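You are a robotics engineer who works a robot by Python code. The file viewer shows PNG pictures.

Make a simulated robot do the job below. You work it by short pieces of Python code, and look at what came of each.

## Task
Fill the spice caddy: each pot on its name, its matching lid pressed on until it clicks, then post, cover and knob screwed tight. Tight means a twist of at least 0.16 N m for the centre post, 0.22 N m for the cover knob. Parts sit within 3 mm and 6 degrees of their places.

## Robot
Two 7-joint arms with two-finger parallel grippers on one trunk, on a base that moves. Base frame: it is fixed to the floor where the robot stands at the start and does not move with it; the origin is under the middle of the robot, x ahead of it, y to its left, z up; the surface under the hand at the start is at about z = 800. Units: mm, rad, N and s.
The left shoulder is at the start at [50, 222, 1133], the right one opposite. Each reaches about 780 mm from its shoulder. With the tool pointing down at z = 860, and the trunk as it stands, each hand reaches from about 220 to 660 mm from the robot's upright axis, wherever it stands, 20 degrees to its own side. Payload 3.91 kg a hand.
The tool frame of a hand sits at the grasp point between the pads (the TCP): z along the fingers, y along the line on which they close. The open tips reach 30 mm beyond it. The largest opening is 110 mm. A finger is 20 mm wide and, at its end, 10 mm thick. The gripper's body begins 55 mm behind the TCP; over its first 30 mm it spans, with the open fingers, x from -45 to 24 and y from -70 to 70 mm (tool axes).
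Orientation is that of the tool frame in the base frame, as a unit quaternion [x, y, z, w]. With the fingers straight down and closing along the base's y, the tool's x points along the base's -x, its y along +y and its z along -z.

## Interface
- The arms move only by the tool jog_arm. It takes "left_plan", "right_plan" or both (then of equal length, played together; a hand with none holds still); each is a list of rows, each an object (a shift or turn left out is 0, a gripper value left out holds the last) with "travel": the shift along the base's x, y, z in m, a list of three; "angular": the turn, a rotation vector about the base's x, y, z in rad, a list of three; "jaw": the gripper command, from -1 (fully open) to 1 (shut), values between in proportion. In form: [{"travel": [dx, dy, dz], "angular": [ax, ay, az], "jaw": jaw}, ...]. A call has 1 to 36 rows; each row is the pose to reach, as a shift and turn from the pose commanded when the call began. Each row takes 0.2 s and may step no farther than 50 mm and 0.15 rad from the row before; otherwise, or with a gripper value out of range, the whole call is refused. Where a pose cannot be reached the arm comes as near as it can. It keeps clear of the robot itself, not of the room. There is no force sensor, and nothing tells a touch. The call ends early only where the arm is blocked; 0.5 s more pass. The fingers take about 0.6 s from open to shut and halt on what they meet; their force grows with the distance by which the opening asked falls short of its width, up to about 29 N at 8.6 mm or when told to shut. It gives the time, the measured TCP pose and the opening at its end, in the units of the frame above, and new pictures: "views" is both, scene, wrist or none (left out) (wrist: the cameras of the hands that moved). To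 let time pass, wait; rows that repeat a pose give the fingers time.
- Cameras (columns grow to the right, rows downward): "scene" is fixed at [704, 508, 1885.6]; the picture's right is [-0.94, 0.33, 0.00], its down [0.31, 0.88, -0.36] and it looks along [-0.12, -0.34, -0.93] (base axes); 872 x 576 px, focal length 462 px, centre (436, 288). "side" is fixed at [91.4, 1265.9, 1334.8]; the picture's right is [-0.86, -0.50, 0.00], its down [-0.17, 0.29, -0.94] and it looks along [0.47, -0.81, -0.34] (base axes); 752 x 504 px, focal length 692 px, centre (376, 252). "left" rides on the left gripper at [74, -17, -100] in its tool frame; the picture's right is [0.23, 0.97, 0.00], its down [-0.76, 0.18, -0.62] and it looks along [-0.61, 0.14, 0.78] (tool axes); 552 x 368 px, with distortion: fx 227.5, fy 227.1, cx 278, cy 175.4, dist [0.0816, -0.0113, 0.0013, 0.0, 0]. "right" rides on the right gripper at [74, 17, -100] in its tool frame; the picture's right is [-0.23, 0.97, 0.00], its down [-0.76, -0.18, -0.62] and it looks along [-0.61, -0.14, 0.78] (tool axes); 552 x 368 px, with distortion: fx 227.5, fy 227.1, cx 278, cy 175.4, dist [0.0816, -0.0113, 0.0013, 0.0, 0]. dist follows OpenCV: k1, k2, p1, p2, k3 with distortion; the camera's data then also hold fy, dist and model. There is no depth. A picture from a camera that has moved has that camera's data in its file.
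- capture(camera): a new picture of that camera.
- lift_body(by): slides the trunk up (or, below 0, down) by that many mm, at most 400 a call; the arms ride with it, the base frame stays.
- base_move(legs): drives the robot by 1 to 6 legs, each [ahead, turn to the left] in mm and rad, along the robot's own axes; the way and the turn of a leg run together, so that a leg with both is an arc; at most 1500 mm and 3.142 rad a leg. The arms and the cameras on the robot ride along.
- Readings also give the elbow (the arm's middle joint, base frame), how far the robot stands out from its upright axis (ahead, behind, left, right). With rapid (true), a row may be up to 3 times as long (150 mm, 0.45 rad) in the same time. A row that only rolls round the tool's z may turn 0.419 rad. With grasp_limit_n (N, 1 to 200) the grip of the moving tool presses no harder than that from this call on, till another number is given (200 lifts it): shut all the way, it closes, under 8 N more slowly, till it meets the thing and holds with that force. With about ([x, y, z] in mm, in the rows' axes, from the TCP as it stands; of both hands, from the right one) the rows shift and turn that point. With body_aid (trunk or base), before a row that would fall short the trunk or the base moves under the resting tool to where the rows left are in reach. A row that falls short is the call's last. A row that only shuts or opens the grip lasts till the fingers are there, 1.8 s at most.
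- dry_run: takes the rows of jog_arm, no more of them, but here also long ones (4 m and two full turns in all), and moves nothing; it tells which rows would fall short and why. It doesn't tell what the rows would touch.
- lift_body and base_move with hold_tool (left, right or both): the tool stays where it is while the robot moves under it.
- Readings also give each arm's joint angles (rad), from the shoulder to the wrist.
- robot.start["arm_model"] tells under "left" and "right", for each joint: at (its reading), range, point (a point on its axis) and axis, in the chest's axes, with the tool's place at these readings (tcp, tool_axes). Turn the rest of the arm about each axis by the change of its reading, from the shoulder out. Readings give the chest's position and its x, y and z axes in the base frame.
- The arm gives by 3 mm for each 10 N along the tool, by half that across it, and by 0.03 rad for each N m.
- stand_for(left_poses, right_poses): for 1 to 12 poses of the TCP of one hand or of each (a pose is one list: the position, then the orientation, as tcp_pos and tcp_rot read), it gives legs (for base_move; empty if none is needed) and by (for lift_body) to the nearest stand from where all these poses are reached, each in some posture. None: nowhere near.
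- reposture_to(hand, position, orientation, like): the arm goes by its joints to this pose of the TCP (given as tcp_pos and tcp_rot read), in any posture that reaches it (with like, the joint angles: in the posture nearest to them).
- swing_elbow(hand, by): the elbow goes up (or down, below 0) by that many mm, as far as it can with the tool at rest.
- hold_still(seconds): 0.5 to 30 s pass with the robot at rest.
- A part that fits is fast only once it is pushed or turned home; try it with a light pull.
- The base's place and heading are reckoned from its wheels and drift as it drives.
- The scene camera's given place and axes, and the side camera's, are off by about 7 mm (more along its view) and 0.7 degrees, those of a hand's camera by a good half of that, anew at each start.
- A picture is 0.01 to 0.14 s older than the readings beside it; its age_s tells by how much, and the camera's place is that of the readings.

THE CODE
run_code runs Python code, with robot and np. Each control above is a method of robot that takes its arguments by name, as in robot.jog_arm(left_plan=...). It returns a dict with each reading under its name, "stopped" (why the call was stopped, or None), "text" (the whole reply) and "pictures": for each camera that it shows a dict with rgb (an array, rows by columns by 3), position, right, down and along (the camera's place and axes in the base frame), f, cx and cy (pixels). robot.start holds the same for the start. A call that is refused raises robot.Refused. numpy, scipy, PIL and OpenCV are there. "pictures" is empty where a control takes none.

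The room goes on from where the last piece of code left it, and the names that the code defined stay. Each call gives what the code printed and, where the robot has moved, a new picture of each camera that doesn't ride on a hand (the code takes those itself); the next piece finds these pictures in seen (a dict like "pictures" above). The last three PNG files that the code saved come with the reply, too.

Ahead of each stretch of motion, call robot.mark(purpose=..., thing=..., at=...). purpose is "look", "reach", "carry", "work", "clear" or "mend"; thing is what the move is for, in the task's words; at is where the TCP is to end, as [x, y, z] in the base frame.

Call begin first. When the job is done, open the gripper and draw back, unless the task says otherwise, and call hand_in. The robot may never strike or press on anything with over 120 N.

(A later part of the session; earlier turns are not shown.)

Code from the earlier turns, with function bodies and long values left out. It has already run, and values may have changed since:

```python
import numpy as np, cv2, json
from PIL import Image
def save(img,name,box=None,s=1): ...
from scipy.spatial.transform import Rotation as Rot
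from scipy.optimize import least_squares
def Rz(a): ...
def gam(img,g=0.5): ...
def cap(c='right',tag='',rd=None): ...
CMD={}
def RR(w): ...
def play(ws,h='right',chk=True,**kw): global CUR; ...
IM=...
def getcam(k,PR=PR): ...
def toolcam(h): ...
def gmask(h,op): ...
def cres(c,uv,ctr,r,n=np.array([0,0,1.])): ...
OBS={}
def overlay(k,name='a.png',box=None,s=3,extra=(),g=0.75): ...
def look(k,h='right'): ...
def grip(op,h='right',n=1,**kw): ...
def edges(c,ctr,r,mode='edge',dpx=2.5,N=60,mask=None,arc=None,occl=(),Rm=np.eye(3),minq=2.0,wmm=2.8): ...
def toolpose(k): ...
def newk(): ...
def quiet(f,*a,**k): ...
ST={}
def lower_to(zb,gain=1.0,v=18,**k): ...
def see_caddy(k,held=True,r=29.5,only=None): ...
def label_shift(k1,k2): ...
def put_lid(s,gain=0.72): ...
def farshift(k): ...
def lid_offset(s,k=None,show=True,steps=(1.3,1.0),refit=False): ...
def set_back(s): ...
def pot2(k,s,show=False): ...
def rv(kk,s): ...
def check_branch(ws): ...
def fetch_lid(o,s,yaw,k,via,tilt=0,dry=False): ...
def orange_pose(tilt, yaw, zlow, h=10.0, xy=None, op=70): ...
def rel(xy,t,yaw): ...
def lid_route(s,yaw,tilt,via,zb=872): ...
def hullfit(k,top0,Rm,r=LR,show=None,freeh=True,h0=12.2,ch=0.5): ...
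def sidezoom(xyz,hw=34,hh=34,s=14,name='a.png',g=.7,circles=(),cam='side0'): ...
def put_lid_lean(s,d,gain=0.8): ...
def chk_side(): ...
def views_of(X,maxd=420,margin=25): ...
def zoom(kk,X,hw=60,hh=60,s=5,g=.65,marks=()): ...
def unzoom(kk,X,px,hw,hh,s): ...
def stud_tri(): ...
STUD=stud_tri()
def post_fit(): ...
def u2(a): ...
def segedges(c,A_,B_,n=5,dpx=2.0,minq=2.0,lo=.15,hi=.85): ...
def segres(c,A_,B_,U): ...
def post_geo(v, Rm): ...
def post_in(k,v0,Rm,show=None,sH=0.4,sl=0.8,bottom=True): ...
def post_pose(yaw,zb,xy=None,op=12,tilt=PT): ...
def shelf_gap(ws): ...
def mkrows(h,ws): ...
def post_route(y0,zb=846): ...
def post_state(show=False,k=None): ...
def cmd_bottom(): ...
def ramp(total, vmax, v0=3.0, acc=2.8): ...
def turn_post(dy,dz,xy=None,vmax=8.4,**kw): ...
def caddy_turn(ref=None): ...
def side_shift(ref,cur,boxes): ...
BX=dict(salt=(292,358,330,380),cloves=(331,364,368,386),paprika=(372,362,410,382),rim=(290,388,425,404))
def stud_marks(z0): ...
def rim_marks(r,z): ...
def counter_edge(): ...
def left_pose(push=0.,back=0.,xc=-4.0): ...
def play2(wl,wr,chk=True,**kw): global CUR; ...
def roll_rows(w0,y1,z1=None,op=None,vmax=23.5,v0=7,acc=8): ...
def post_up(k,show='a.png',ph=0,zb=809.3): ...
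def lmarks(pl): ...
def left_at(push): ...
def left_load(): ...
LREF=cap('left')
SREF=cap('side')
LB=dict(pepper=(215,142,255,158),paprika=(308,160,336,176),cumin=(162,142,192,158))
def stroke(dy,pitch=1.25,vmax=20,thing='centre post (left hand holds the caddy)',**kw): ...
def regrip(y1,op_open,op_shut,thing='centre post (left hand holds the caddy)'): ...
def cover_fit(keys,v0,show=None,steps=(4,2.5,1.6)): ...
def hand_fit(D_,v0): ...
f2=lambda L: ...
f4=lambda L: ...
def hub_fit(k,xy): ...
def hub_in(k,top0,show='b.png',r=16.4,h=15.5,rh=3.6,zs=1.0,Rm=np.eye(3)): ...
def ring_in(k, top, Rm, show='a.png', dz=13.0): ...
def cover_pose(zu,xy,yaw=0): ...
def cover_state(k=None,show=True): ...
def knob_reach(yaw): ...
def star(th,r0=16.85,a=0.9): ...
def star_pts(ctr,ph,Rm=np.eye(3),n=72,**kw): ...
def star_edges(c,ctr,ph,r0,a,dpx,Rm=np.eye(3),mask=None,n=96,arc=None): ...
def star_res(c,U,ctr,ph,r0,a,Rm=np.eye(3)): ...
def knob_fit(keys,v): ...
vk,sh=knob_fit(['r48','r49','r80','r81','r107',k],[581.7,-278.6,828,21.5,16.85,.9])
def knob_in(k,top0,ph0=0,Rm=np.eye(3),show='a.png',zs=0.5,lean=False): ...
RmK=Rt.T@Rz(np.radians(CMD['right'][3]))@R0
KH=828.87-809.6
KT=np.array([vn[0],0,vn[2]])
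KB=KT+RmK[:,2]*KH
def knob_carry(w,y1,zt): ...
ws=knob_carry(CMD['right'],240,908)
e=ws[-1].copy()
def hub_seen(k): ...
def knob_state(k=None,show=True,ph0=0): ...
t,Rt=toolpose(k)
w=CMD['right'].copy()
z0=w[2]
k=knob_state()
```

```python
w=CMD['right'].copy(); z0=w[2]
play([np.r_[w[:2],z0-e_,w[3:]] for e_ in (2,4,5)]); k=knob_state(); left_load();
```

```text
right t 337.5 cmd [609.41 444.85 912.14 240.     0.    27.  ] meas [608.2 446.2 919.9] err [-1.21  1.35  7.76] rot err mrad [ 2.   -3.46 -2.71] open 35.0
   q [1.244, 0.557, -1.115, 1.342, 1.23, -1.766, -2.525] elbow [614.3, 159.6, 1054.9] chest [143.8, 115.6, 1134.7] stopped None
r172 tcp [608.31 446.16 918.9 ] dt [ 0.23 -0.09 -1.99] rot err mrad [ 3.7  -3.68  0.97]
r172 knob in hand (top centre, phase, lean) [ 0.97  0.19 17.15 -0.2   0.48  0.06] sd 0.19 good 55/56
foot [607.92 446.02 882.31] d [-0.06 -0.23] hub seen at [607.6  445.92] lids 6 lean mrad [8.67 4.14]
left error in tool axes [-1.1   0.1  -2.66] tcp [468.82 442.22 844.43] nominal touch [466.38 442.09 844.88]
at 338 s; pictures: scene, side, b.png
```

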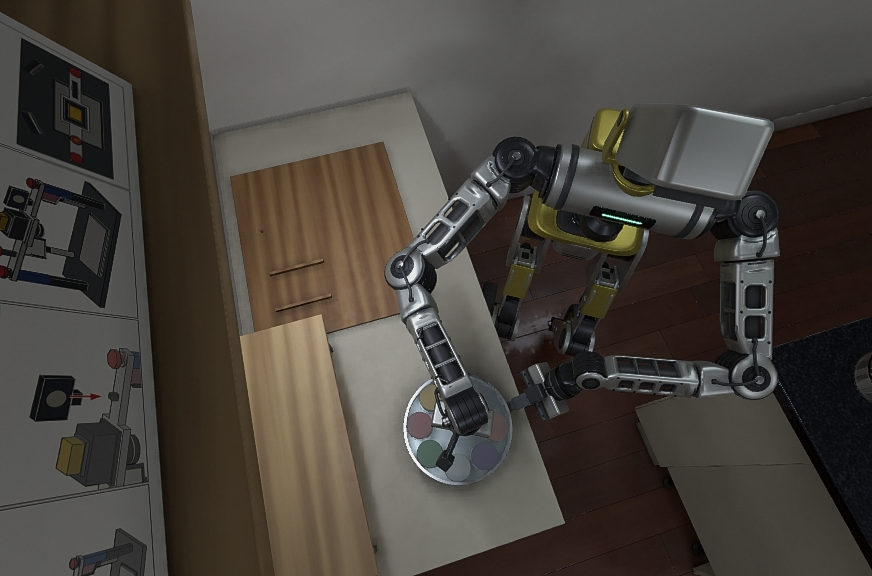

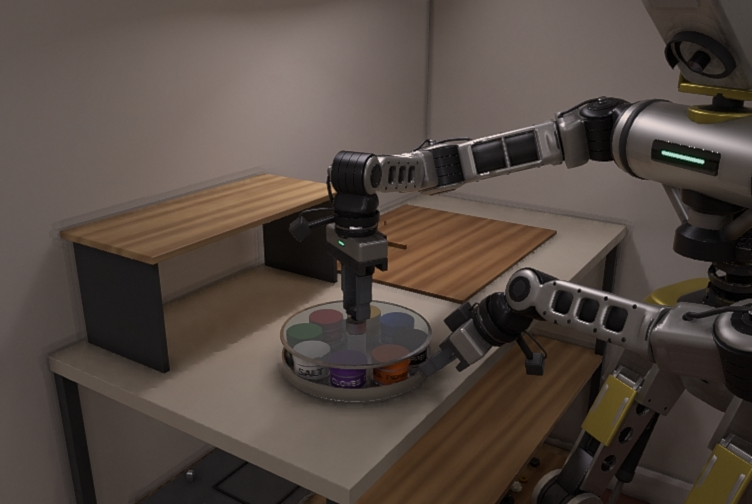

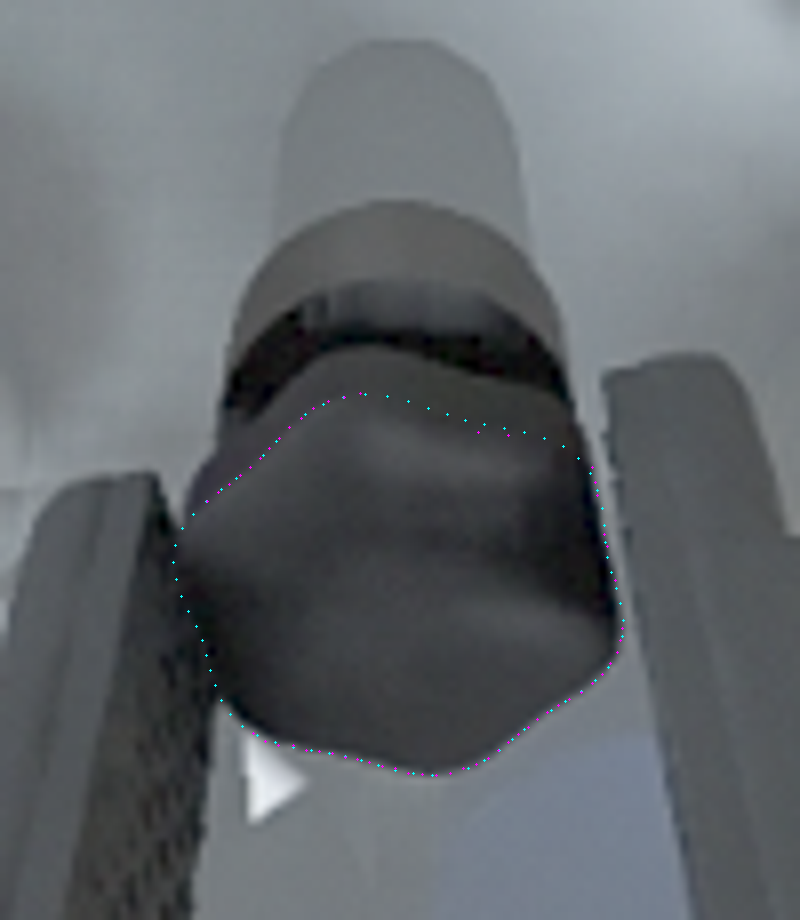

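```python
AXK=STUD[:2]+[0.9,-0.5]
def kpose(yaw,z,op,off): 
    w=np.r_[0,0,z,yaw,0,op]; w[:2]=AXK-(RR(w)@np.r_[off,0])[:2]; return w
def kstroke(dy,z1,off,vmax=22,zfast=False,ph0=0):
    w=CMD['right'].copy(); fs=ramp(dy,vmax,6,7); d0=w[:2]-kpose(w[3],0,0,off)[:2]; ws=[]
    for f in fs:
        q=kpose(w[3]-dy*f,w[2]+(z1-w[2])*(min(1,4*f) if zfast else f),w[5],off); q[:2]+=d0*max(0,1-3*f); ws.append(q)
    robot.mark(purpose='work',thing='cover knob (left hand holds the caddy)',at=[float(x) for x in ws[-1][:3]]); play(ws)
    k=newk(); look(k); quiet(see_caddy,k,held=False); t,Rt=toolpose(k)
    v=knob_in(k,KT,ph0=ph0,Rm=RmK,show='b.png',zs=0.3); T=t+Rt@v[:3]
    print('lag (mrad): camera %.1f'%(1000*Rot.from_matrix(Rt@RR(CMD['right']).T).as_rotvec()[2]),'tcp z %.2f'%t[2],'knob foot z %.2f'%(T[2]-KH),'phase %.1f'%v[3],'lids',sum(kk==k for kk,o in OBS))
    print('side',side_shift(SREF,cap('side'),{q:BX[q] for q in('salt','cloves')}),'left',side_shift(LREF,cap('left'),LB)); return k,v
LREF=cap('left'); SREF=cap('side')
k,v=kstroke(310,915.3,np.array([0.8,0.05]),zfast=True)
```

```text
right t 341.3 cmd [608.99 444.52 915.3  -70.     0.    27.  ] meas [607.4 444.7 917.4] err [-1.59  0.18  2.1 ] rot err mrad [-2.78 -0.49  1.92] open 35.0
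   q [1.112, 0.478, -0.864, 1.339, 1.038, -1.902, 2.815] elbow [601.6, 169.9, 1024.3] chest [145.6, 116.0, 1132.0] stopped None
r173 tcp [607.47 445.43 917.79] dt [0.14 1.47 0.78] rot err mrad [-2.49  0.56  5.51]
r173 knob in hand (top centre, phase, lean) [ 0.33  0.14 17.91 -0.23  0.   -0.  ] sd 0.26 good 50/53
lag (mrad): camera 5.7 tcp z 917.92 knob foot z 880.74 phase -0.2 lids 6
side {'salt': (array([-0.01,  0.01]), 0.995), 'cloves': (array([-0.06, -0.02]), 0.991)} left {'pepper': (array([0.02, 0.05]), 0.996), 'paprika': (array([0.06, 0.08]), 0.995), 'cumin': (array([ 0.11, -0.01]), 0.993)}
at 341 s; pictures: scene, side, b.png
```

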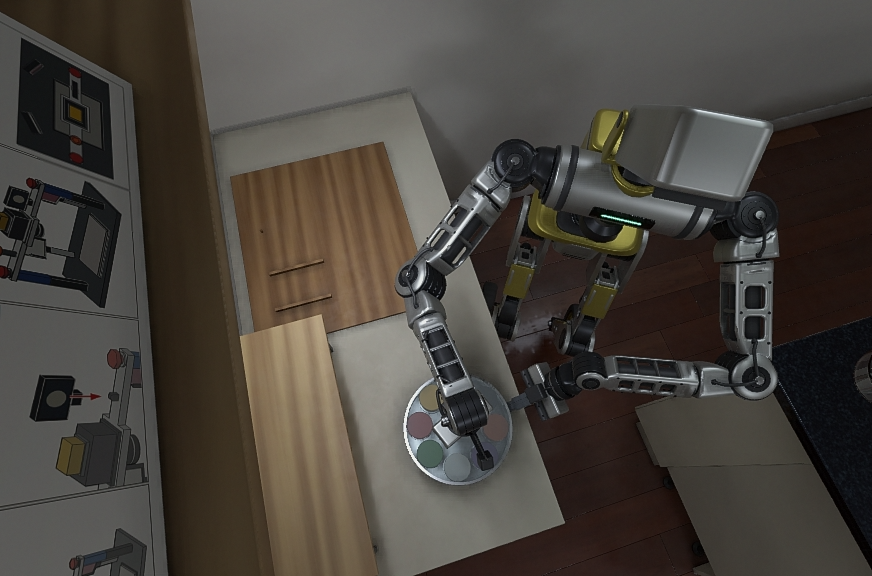

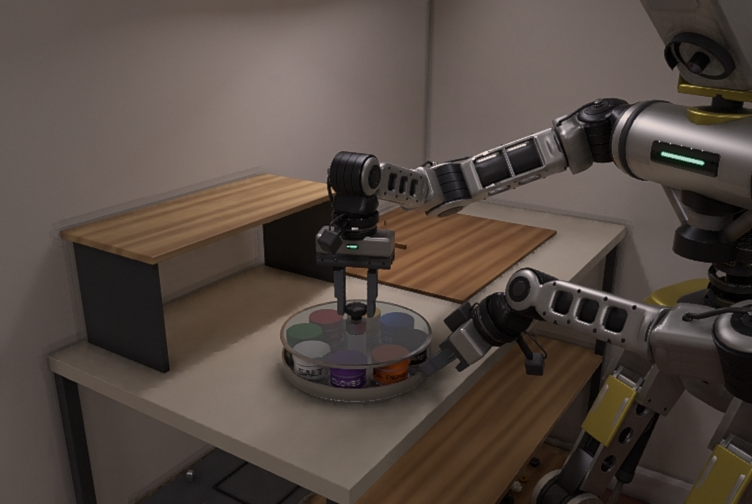

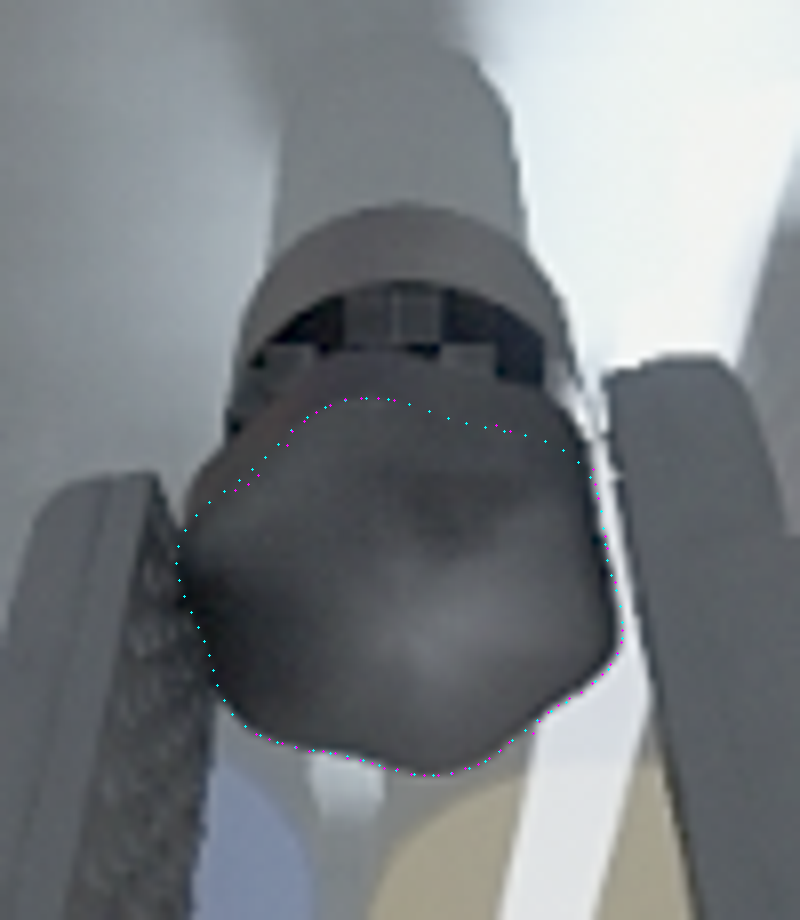

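```python
def kregrip(y1,z,op_shut=28.8,op_open=48):
    w=CMD['right'].copy(); o=w.copy(); o[5]=op_open; o[2]=z; ws=[o]; tgt=kpose(y1,z,op_open,np.zeros(2))
    for f in ramp(y1-w[3],23.5,7,8): ws.append(o+(tgt-o)*f)
    c_=ws[-1].copy(); c_[5]=op_shut
    robot.mark(purpose='work',thing='cover knob (left hand holds the caddy)',at=[float(x) for x in c_[:3]]); play(ws+[c_])
PH=0.; TOT=310
def kcycle(y1=255,y2=-75):
    global PH,TOT
    w=CMD['right']; PH=(PH+(y1-w[3])+30)%60-30; t,_=toolpose(ST['kk']); kregrip(y1,t[2]-0.4)
    k,v=kstroke(y1-y2,CMD['right'][2]-1.05*(y1-y2)/360,np.zeros(2),ph0=PH); TOT+=y1-y2; ST['kk']=k
    dph=(v[3]-PH+30)%60-30; print('total',TOT,'slip %.1f'%dph); return abs(dph)<3
ST['kk']=k
for i in range(2):
    if not kcycle(): break
_=sidezoom(np.r_[STUD[:2],885],hw=26,hh=24,s=16,name='a.png')
```

```text
right t 346.0 cmd [608.77 445.29 917.52 255.     0.    28.8 ] meas [607.4 444.9 917.6] err [-1.37 -0.39  0.08] rot err mrad [-1.96 -4.02  3.61] open 34.7
   q [1.372, 0.593, -1.328, 1.342, 1.377, -1.66, -2.759] elbow [625.1, 159.3, 1087.5] chest [143.8, 116.1, 1133.0] stopped None
right t 350.0 cmd [608.77 445.29 916.56 -75.     0.    28.8 ] meas [607.7 446.3 916.6] err [-1.07  1.01  0.04] rot err mrad [-4.02 -1.96  4.8 ] open 34.7
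   q [1.114, 0.478, -0.871, 1.339, 1.04, -1.901, 2.904] elbow [598.9, 172.5, 1021.6] chest [143.8, 116.1, 1132.5] stopped None
r174 tcp [608.43 445.61 916.83] dt [ 1.46 -1.38  0.46] rot err mrad [-4.57 -3.41  6.93]
r174 knob in hand (top centre, phase, lean) [ 0.22  0.07 17.95 23.95 -0.    0.  ] sd 0.20 good 60/60
lag (mrad): camera 8.9 tcp z 917.02 knob foot z 879.80 phase 23.9 lids 6
side {'salt': (array([-0.03, -0.03]), 0.996), 'cloves': (array([-0.05, -0.01]), 0.993)} left {'pepper': (array([0.03, 0.11]), 0.996), 'paprika': (array([0.05, 0.15]), 0.995), 'cumin': (array([0.15, 0.04]), 0.992)}
total 640 slip -1.1
right t 355.2 cmd [608.77 445.29 916.62 255.     0.    28.8 ] meas [607.9 446.3 916.7] err [-0.87  1.01  0.08] rot err mrad [-1.22  1.59  0.81] open 34.7
   q [1.372, 0.593, -1.326, 1.339, 1.382, -1.66, -2.763] elbow [624.3, 157.2, 1089.8] chest [144.6, 117.3, 1132.8] stopped None
right t 359.2 cmd [608.77 445.29 915.66 -75.     0.    28.8 ] meas [608.2 445.8 915.8] err [-0.57  0.51  0.14] rot err mrad [-4.02 -1.96 -0.81] open 34.9
   q [1.112, 0.478, -0.874, 1.339, 1.04, -1.897, 2.908] elbow [600.0, 171.4, 1024.3] chest [145.3, 116.6, 1132.9] stopped None
r175 tcp [608.59 445.91 916.03] dt [0.77 0.22 0.47] rot err mrad [-3.45 -2.86  1.3 ]
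r175 knob in hand (top centre, phase, lean) [ 0.4   0.22 17.53 -7.35  0.    0.  ] sd 0.29 good 53/55
lag (mrad): camera 2.8 tcp z 916.13 knob foot z 879.33 phase -7.3 lids 6
side {'salt': (array([-0.03, -0.  ]), 0.996), 'cloves': (array([-0.05, -0.01]), 0.992)} left {'pepper': (array([0.03, 0.15]), 0.995), 'paprika': (array([0.05, 0.21]), 0.995), 'cumin': (array([0.16, 0.07]), 0.992)}
total 970 slip -2.3
at 359 s; pictures: scene, side, b.png, a.png
```

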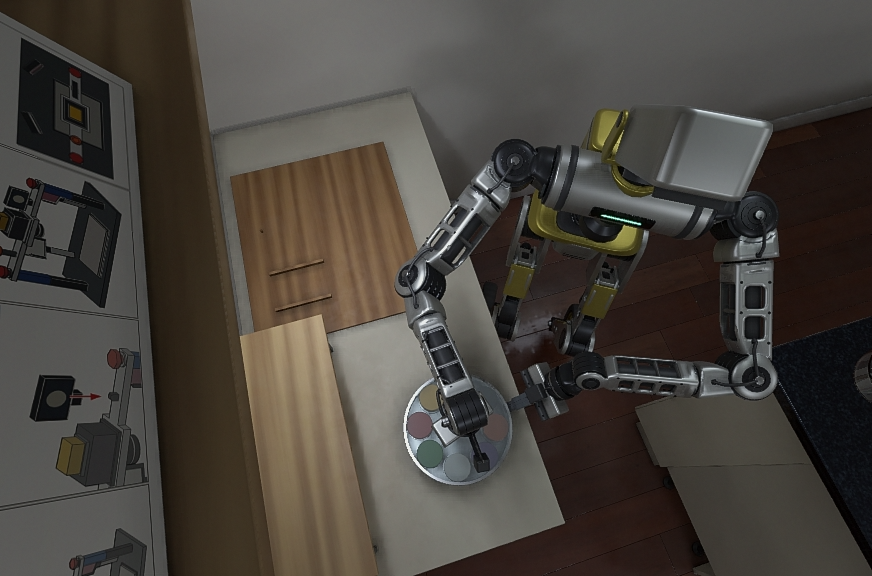

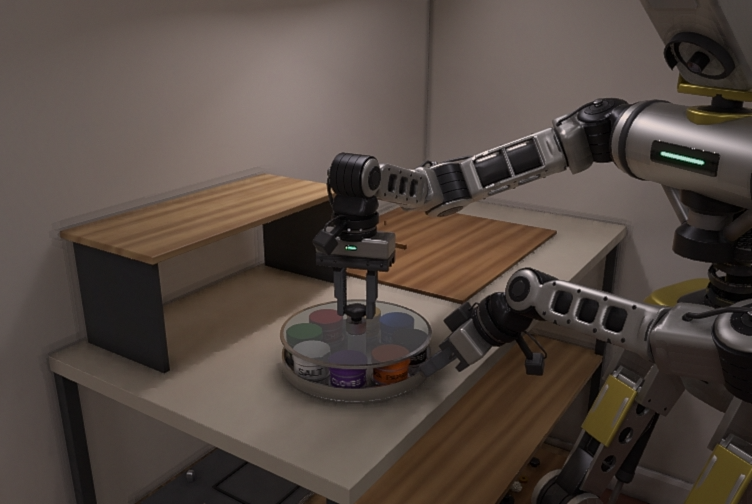

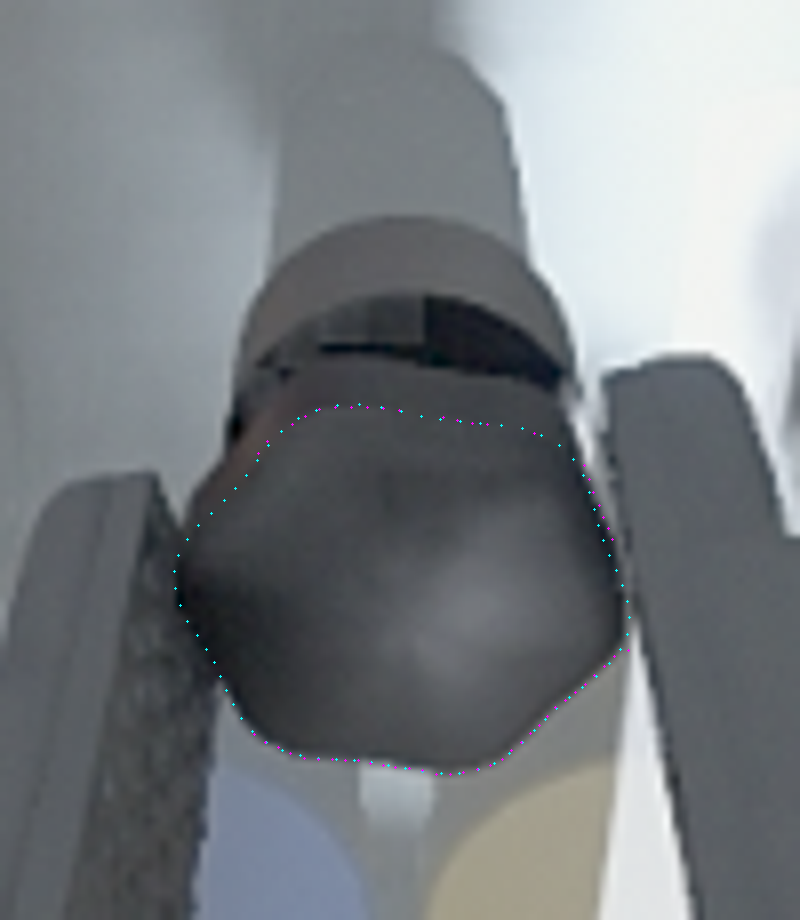

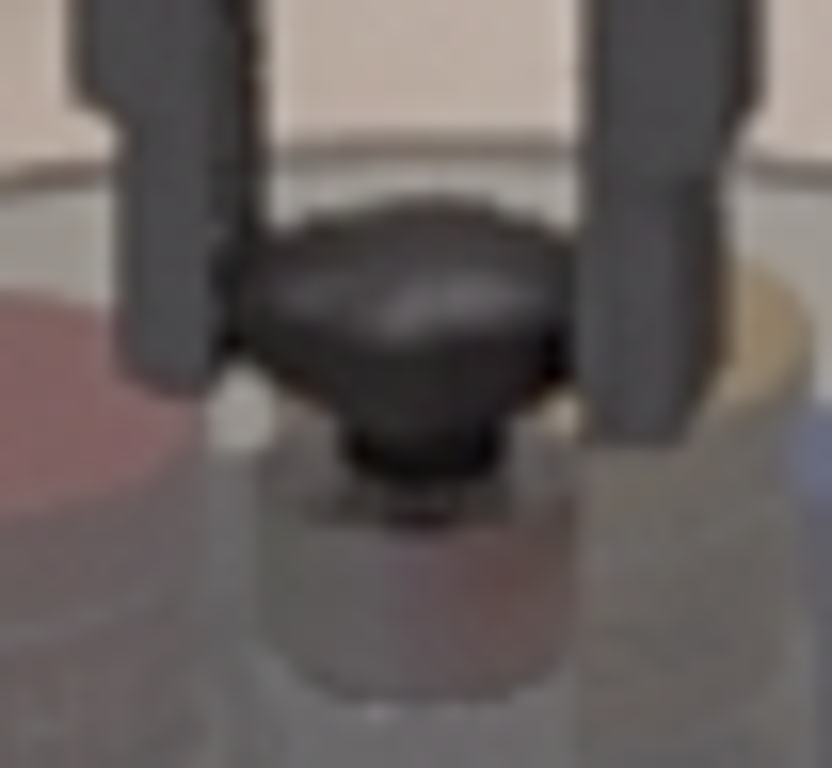

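```python
PH=-7.3
def kcycle(y1=255,y2=-75,op=28.8):
    global PH,TOT
    w=CMD['right']; PH=(PH+(y1-w[3])+30)%60-30; t,_=toolpose(ST['kk']); kregrip(y1,t[2]-0.4,op_shut=op); return kmore(y1-y2)
def kmore(dy,vmax=22,pitch=1.0):
    global PH,TOT
    k,v=kstroke(dy,CMD['right'][2]-pitch*dy/360,np.zeros(2),ph0=PH,vmax=vmax); TOT+=dy; ST['kk']=k
    best=v
    c=dict(toolcam('right'),rgb=IM[k]['rgb']); m=gmask('right',IM[k]['op']); sc=[]
    for p0 in range(-30,30,10):
        q=quiet(knob_in,k,KT,ph0=p0,Rm=RmK,show=None,zs=0.3); U=star_edges(c,q[:3],q[3],vk[4],vk[5],1.3,RmK,m); sc.append(((abs(star_res(c,U,q[:3],q[3],vk[4],vk[5],RmK))<.5).sum(),q))
    best=max(sc,key=lambda s:s[0])[1]; dph=(best[3]-PH+30)%60-30; PH=best[3]; print('total',TOT,'phase %.1f slip %.1f'%(PH,dph)); return abs(dph)<3
print(kcycle()); _=sidezoom(np.r_[STUD[:2],885],hw=26,hh=24,s=16,name='a.png')
```

```text
right t 364.4 cmd [608.77 445.29 915.73 255.     0.    28.8 ] meas [608.9 446.  917.4] err [0.13 0.71 1.67] rot err mrad [ 0.85 -4.39 -2.  ] open 34.9
   q [1.37, 0.595, -1.326, 1.346, 1.374, -1.658, -2.754] elbow [625.1, 160.1, 1085.7] chest [144.3, 117.4, 1132.3] stopped None
right t 368.4 cmd [608.77 445.29 914.81 -75.     0.    28.8 ] meas [608.5 444.9 915.3] err [-0.27 -0.39  0.49] rot err mrad [ 0.74 -5.61  2.  ] open 34.8
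   q [1.119, 0.489, -0.895, 1.342, 1.054, -1.881, 2.916] elbow [600.8, 167.7, 1025.7] chest [143.8, 117.8, 1134.7] stopped None
r176 tcp [607.95 445.45 915.25] dt [-1.1   1.1  -0.11] rot err mrad [ 0.33 -5.65  1.96]
r176 knob in hand (top centre, phase, lean) [ 0.46  0.12 18.19 21.06 -0.    0.  ] sd 0.17 good 59/59
lag (mrad): camera 2.7 tcp z 915.82 knob foot z 878.36 phase 21.1 lids 6
side {'salt': (array([-0.04, -0.03]), 0.995), 'cloves': (array([-0.06, -0.04]), 0.993)} left {'pepper': (array([0.05, 0.19]), 0.993), 'paprika': (array([0.09, 0.23]), 0.994), 'cumin': (array([0.2 , 0.11]), 0.992)}
total 1300 phase -38.9 slip -1.6
True
at 368 s; pictures: scene, side, b.png, a.png
```

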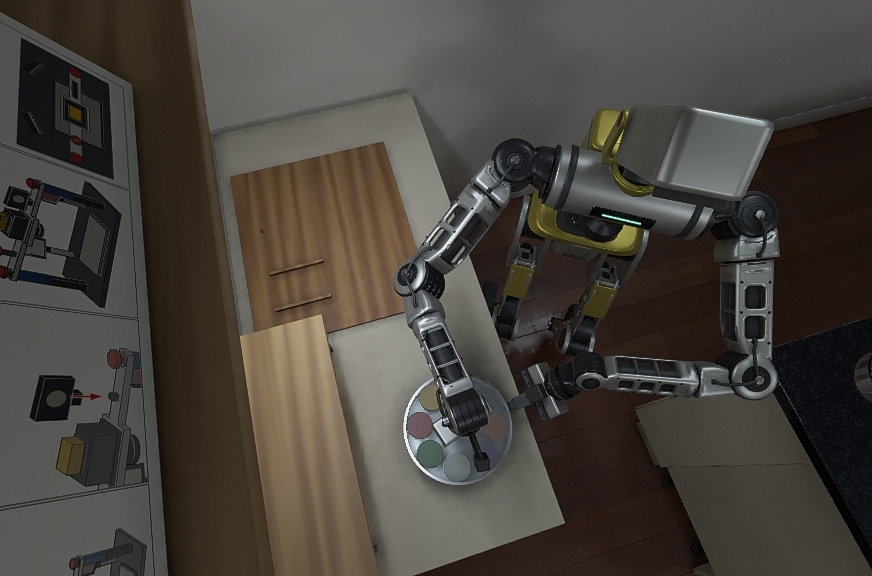

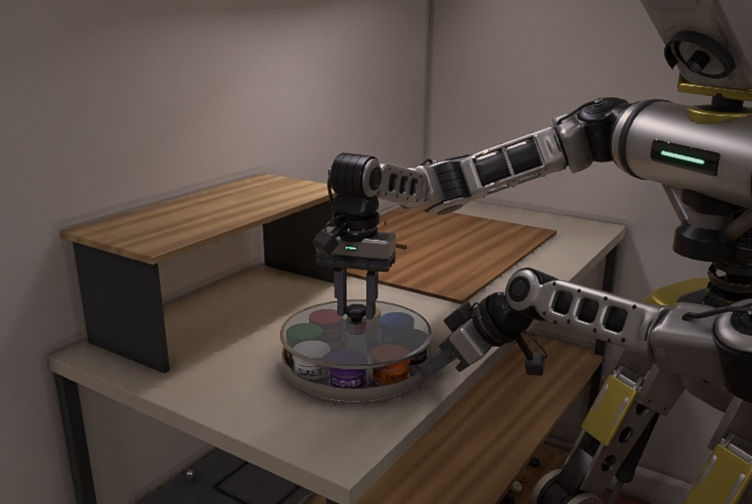

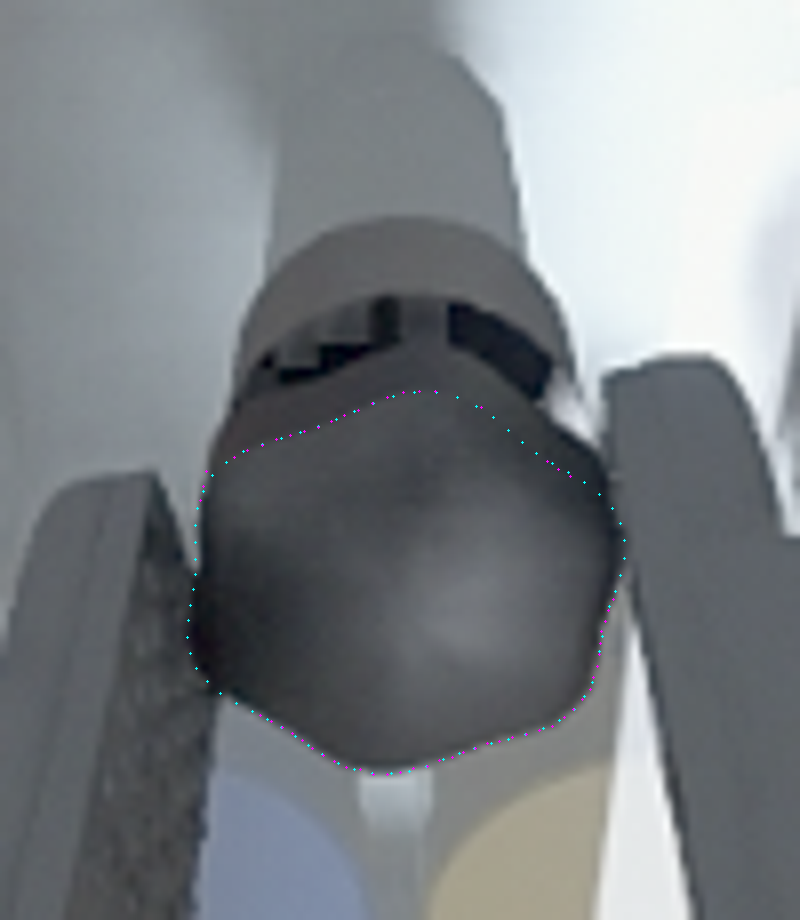

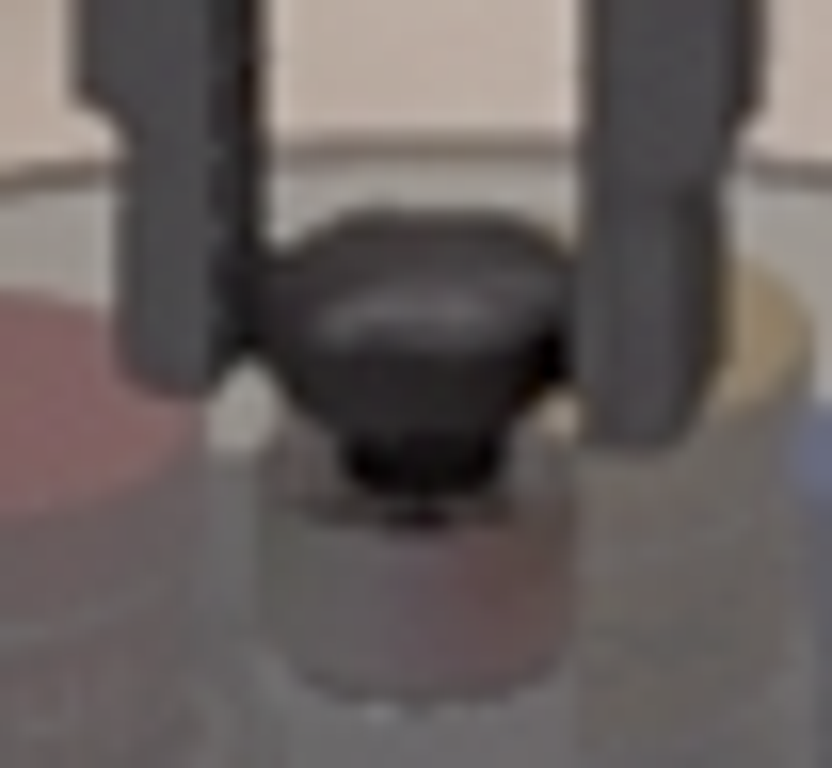

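```python
PH=21.1
if kcycle(255,80): print(kmore(155))
_=sidezoom(np.r_[STUD[:2],885],hw=26,hh=24,s=16,name='a.png')
```

```text
right t 373.6 cmd [608.77 445.29 915.42 255.     0.    28.8 ] meas [608.9 445.1 915.4] err [ 0.13 -0.19 -0.02] rot err mrad [1.59 1.22 0.81] open 34.8
   q [1.391, 0.597, -1.358, 1.337, 1.401, -1.642, -2.758] elbow [626.7, 161.9, 1089.5] chest [144.0, 117.3, 1131.2] stopped None
right t 376.2 cmd [608.77 445.29 914.93  80.     0.    28.8 ] meas [608.1 444.9 915. ] err [-0.67 -0.39  0.07] rot err mrad [ 0.79 -7.17  3.2 ] open 34.5
   q [1.262, 0.562, -1.155, 1.34, 1.25, -1.744, 0.269] elbow [617.3, 163.4, 1063.5] chest [144.5, 115.7, 1133.8] stopped None
r177 tcp [608.45 445.84 915.43] dt [0.71 1.87 0.86] rot err mrad [-0.63 -6.81  4.74]
r177 knob in hand (top centre, phase, lean) [  1.4    0.04  18.47 -15.61  -0.    -0.  ] sd 0.14 good 53/53
lag (mrad): camera 6.7 tcp z 915.68 knob foot z 877.93 phase -15.6 lids 4
side {'salt': (array([-0.05, -0.02]), 0.995), 'cloves': (array([-0.01, -0.06]), 0.993)} left {'pepper': (array([0.08, 0.21]), 0.994), 'paprika': (array([0.06, 0.25]), 0.994), 'cumin': (array([0.22, 0.09]), 0.991)}
total 1475 phase -15.5 slip -6.6
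at 376 s; pictures: scene, side, b.png, a.png
```

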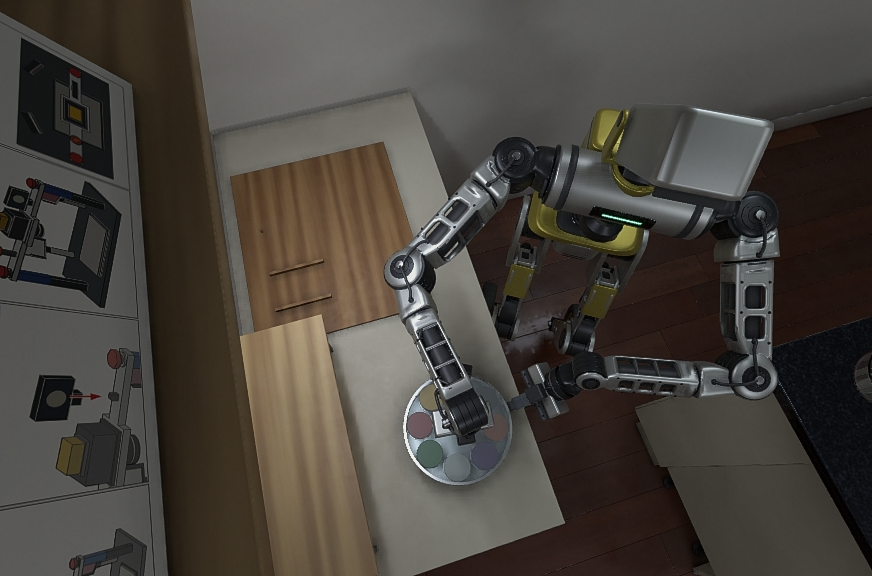

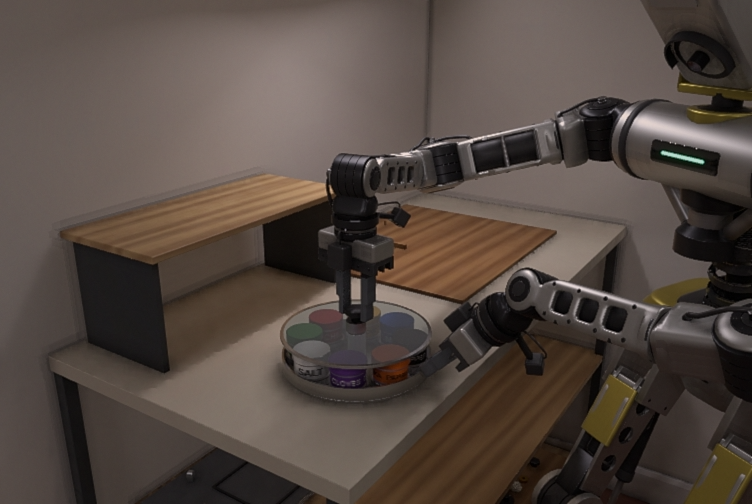

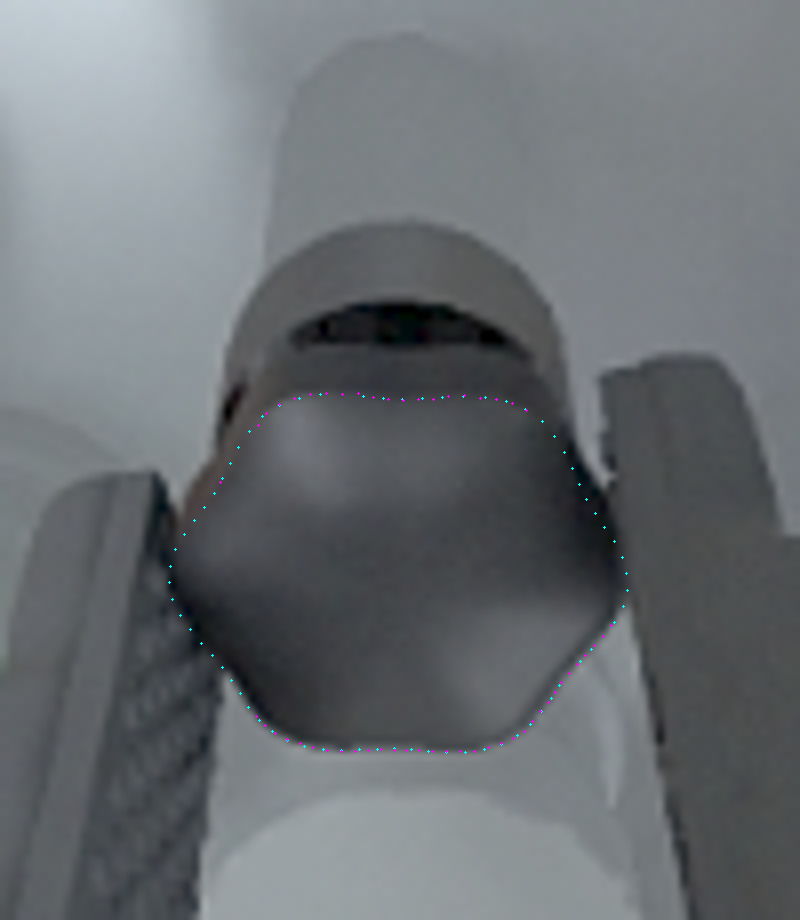

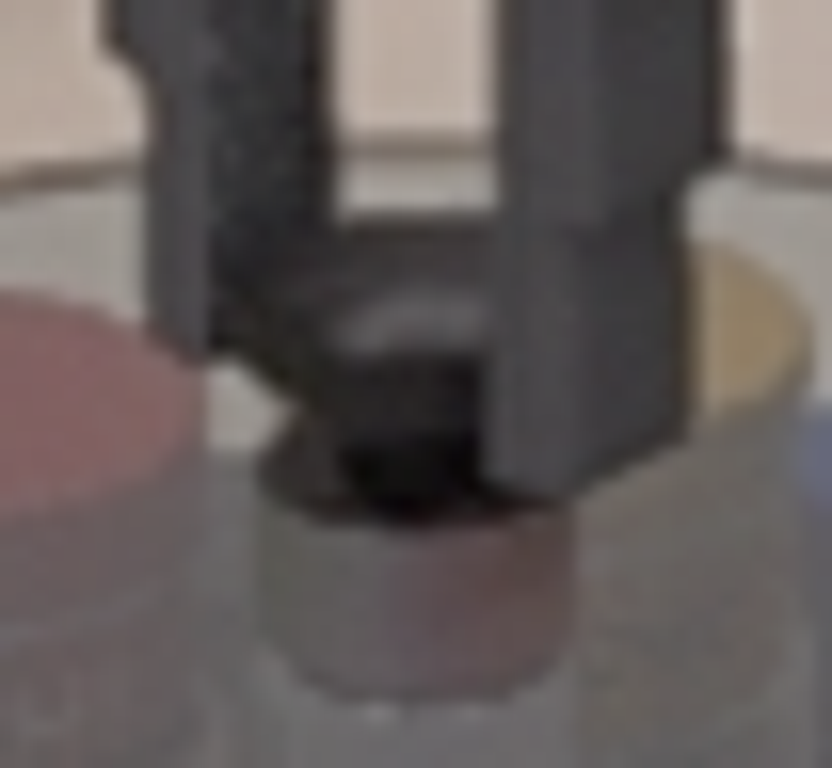

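```python
print(kmore(40,vmax=12))
```

```text
right t 377.5 cmd [608.77 445.29 914.82  40.     0.    28.8 ] meas [608.5 444.6 916. ] err [-0.27 -0.69  1.18] rot err mrad [-4.45  0.51  6.76] open 34.7
   q [1.244, 0.552, -1.115, 1.337, 1.232, -1.773, 0.956] elbow [617.8, 161.7, 1058.0] chest [144.4, 117.9, 1131.4] stopped None
r178 tcp [607.86 445.23 915.86] dt [-1.27  1.25 -0.28] rot err mrad [-6.27  0.97  7.72]
r178 knob in hand (top centre, phase, lean) [ 8.68  2.12  7.   12.47  0.   -0.  ] sd 0.22 good 48/49
lag (mrad): camera 10.5 tcp z 915.44 knob foot z 889.21 phase 12.5 lids 5
side {'salt': (array([-0.06, -0.01]), 0.991), 'cloves': (array([-0.04, -0.04]), 0.994)} left {'pepper': (array([0.07, 0.24]), 0.993), 'paprika': (array([0.06, 0.24]), 0.994), 'cumin': (array([0.19, 0.14]), 0.991)}
total 1515 phase -47.0 slip 28.6
False
at 377 s; pictures: scene, side, b.png
```

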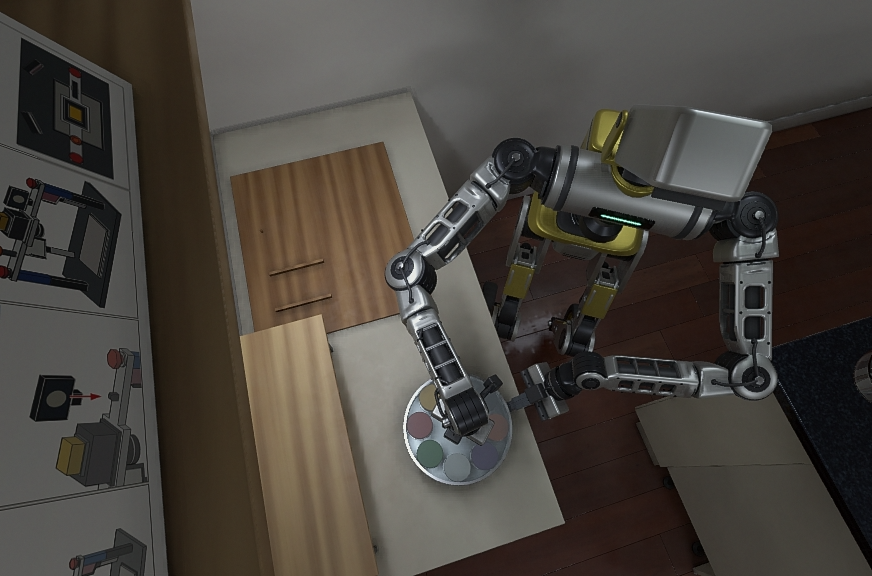

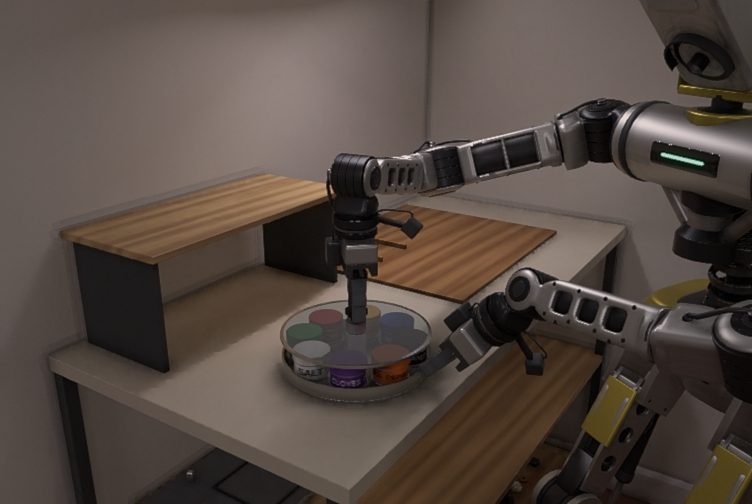

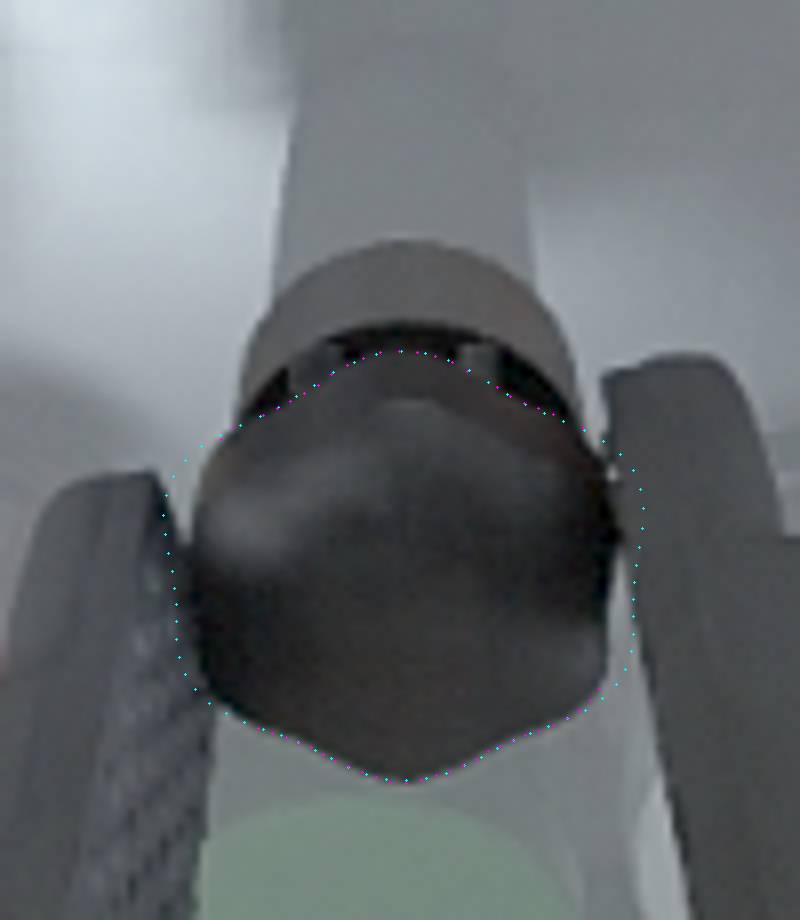

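```python
PH=13.0; grip(15,n=1)
def phase_of(k):
    c=dict(toolcam('right'),rgb=IM[k]['rgb']); m=gmask('right',IM[k]['op']); sc=[]
    for p0 in range(-30,30,10):
        q=quiet(knob_in,k,np.array([0.5,0,18.]),ph0=p0,Rm=RmK,show=None,zs=3); U=star_edges(c,q[:3],q[3],vk[4],vk[5],1.3,RmK,m); sc.append(((abs(star_res(c,U,q[:3],q[3],vk[4],vk[5],RmK))<.5).sum()-50*(abs(q[2]-18)>3),q))
    return max(sc,key=lambda s:s[0])[1]
print('before',phase_of(ST['kk']))
print(kmore(22,vmax=6,pitch=0)); print('after',phase_of(ST['kk']))
box=(230,80,330,195); save(np.hstack([np.array(Image.fromarray(gam(IM[q]['rgb'],.55)).crop(box).resize((600,690),Image.BICUBIC)) for q in('r178',ST['kk'])]),'a.png')
```

```text
right t 378.0 cmd [608.77 445.29 914.82  40.     0.    15.  ] meas [608.5 444.4 916. ] err [-0.27 -0.89  1.18] rot err mrad [-4.95 -3.93  4.19] open 34.2
   q [1.243, 0.555, -1.115, 1.342, 1.229, -1.772, 0.963] elbow [617.8, 161.7, 1058.0] chest [144.3, 118.0, 1131.4] stopped None
before [ -0.17   0.08  18.02 -47.01  -0.     0.  ]
right t 379.2 cmd [608.77 445.29 914.82  18.     0.    15.  ] meas [608.3 444.5 916. ] err [-0.47 -0.79  1.18] rot err mrad [ 0.31 -1.97 13.18] open 34.9
   q [1.216, 0.546, -1.07, 1.347, 1.197, -1.792, 1.33] elbow [611.4, 161.0, 1047.7] chest [144.6, 118.1, 1131.4] stopped None
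r179 tcp [607.83 444.93 915.63] dt [-0.93  0.87 -0.75] rot err mrad [ 0.34 -4.63 14.37]
r179 knob in hand (top centre, phase, lean) [-0.03  0.11 18.02  6.61 -0.    0.  ] sd 0.21 good 65/65
lag (mrad): camera 16.5 tcp z 915.15 knob foot z 877.87 phase 6.6 lids 5
side {'salt': (array([-0.04, -0.02]), 0.987), 'cloves': (array([-0.05, -0.06]), 0.994)} left {'pepper': (array([0.04, 0.28]), 0.992), 'paprika': (array([0.03, 0.22]), 0.995), 'cumin': (array([0.21, 0.16]), 0.992)}
total 1537 phase -53.5 slip -6.5
False
after [ -0.02   0.11  18.   -53.45  -0.    -0.  ]
at 379 s; pictures: scene, side, b.png, a.png
```

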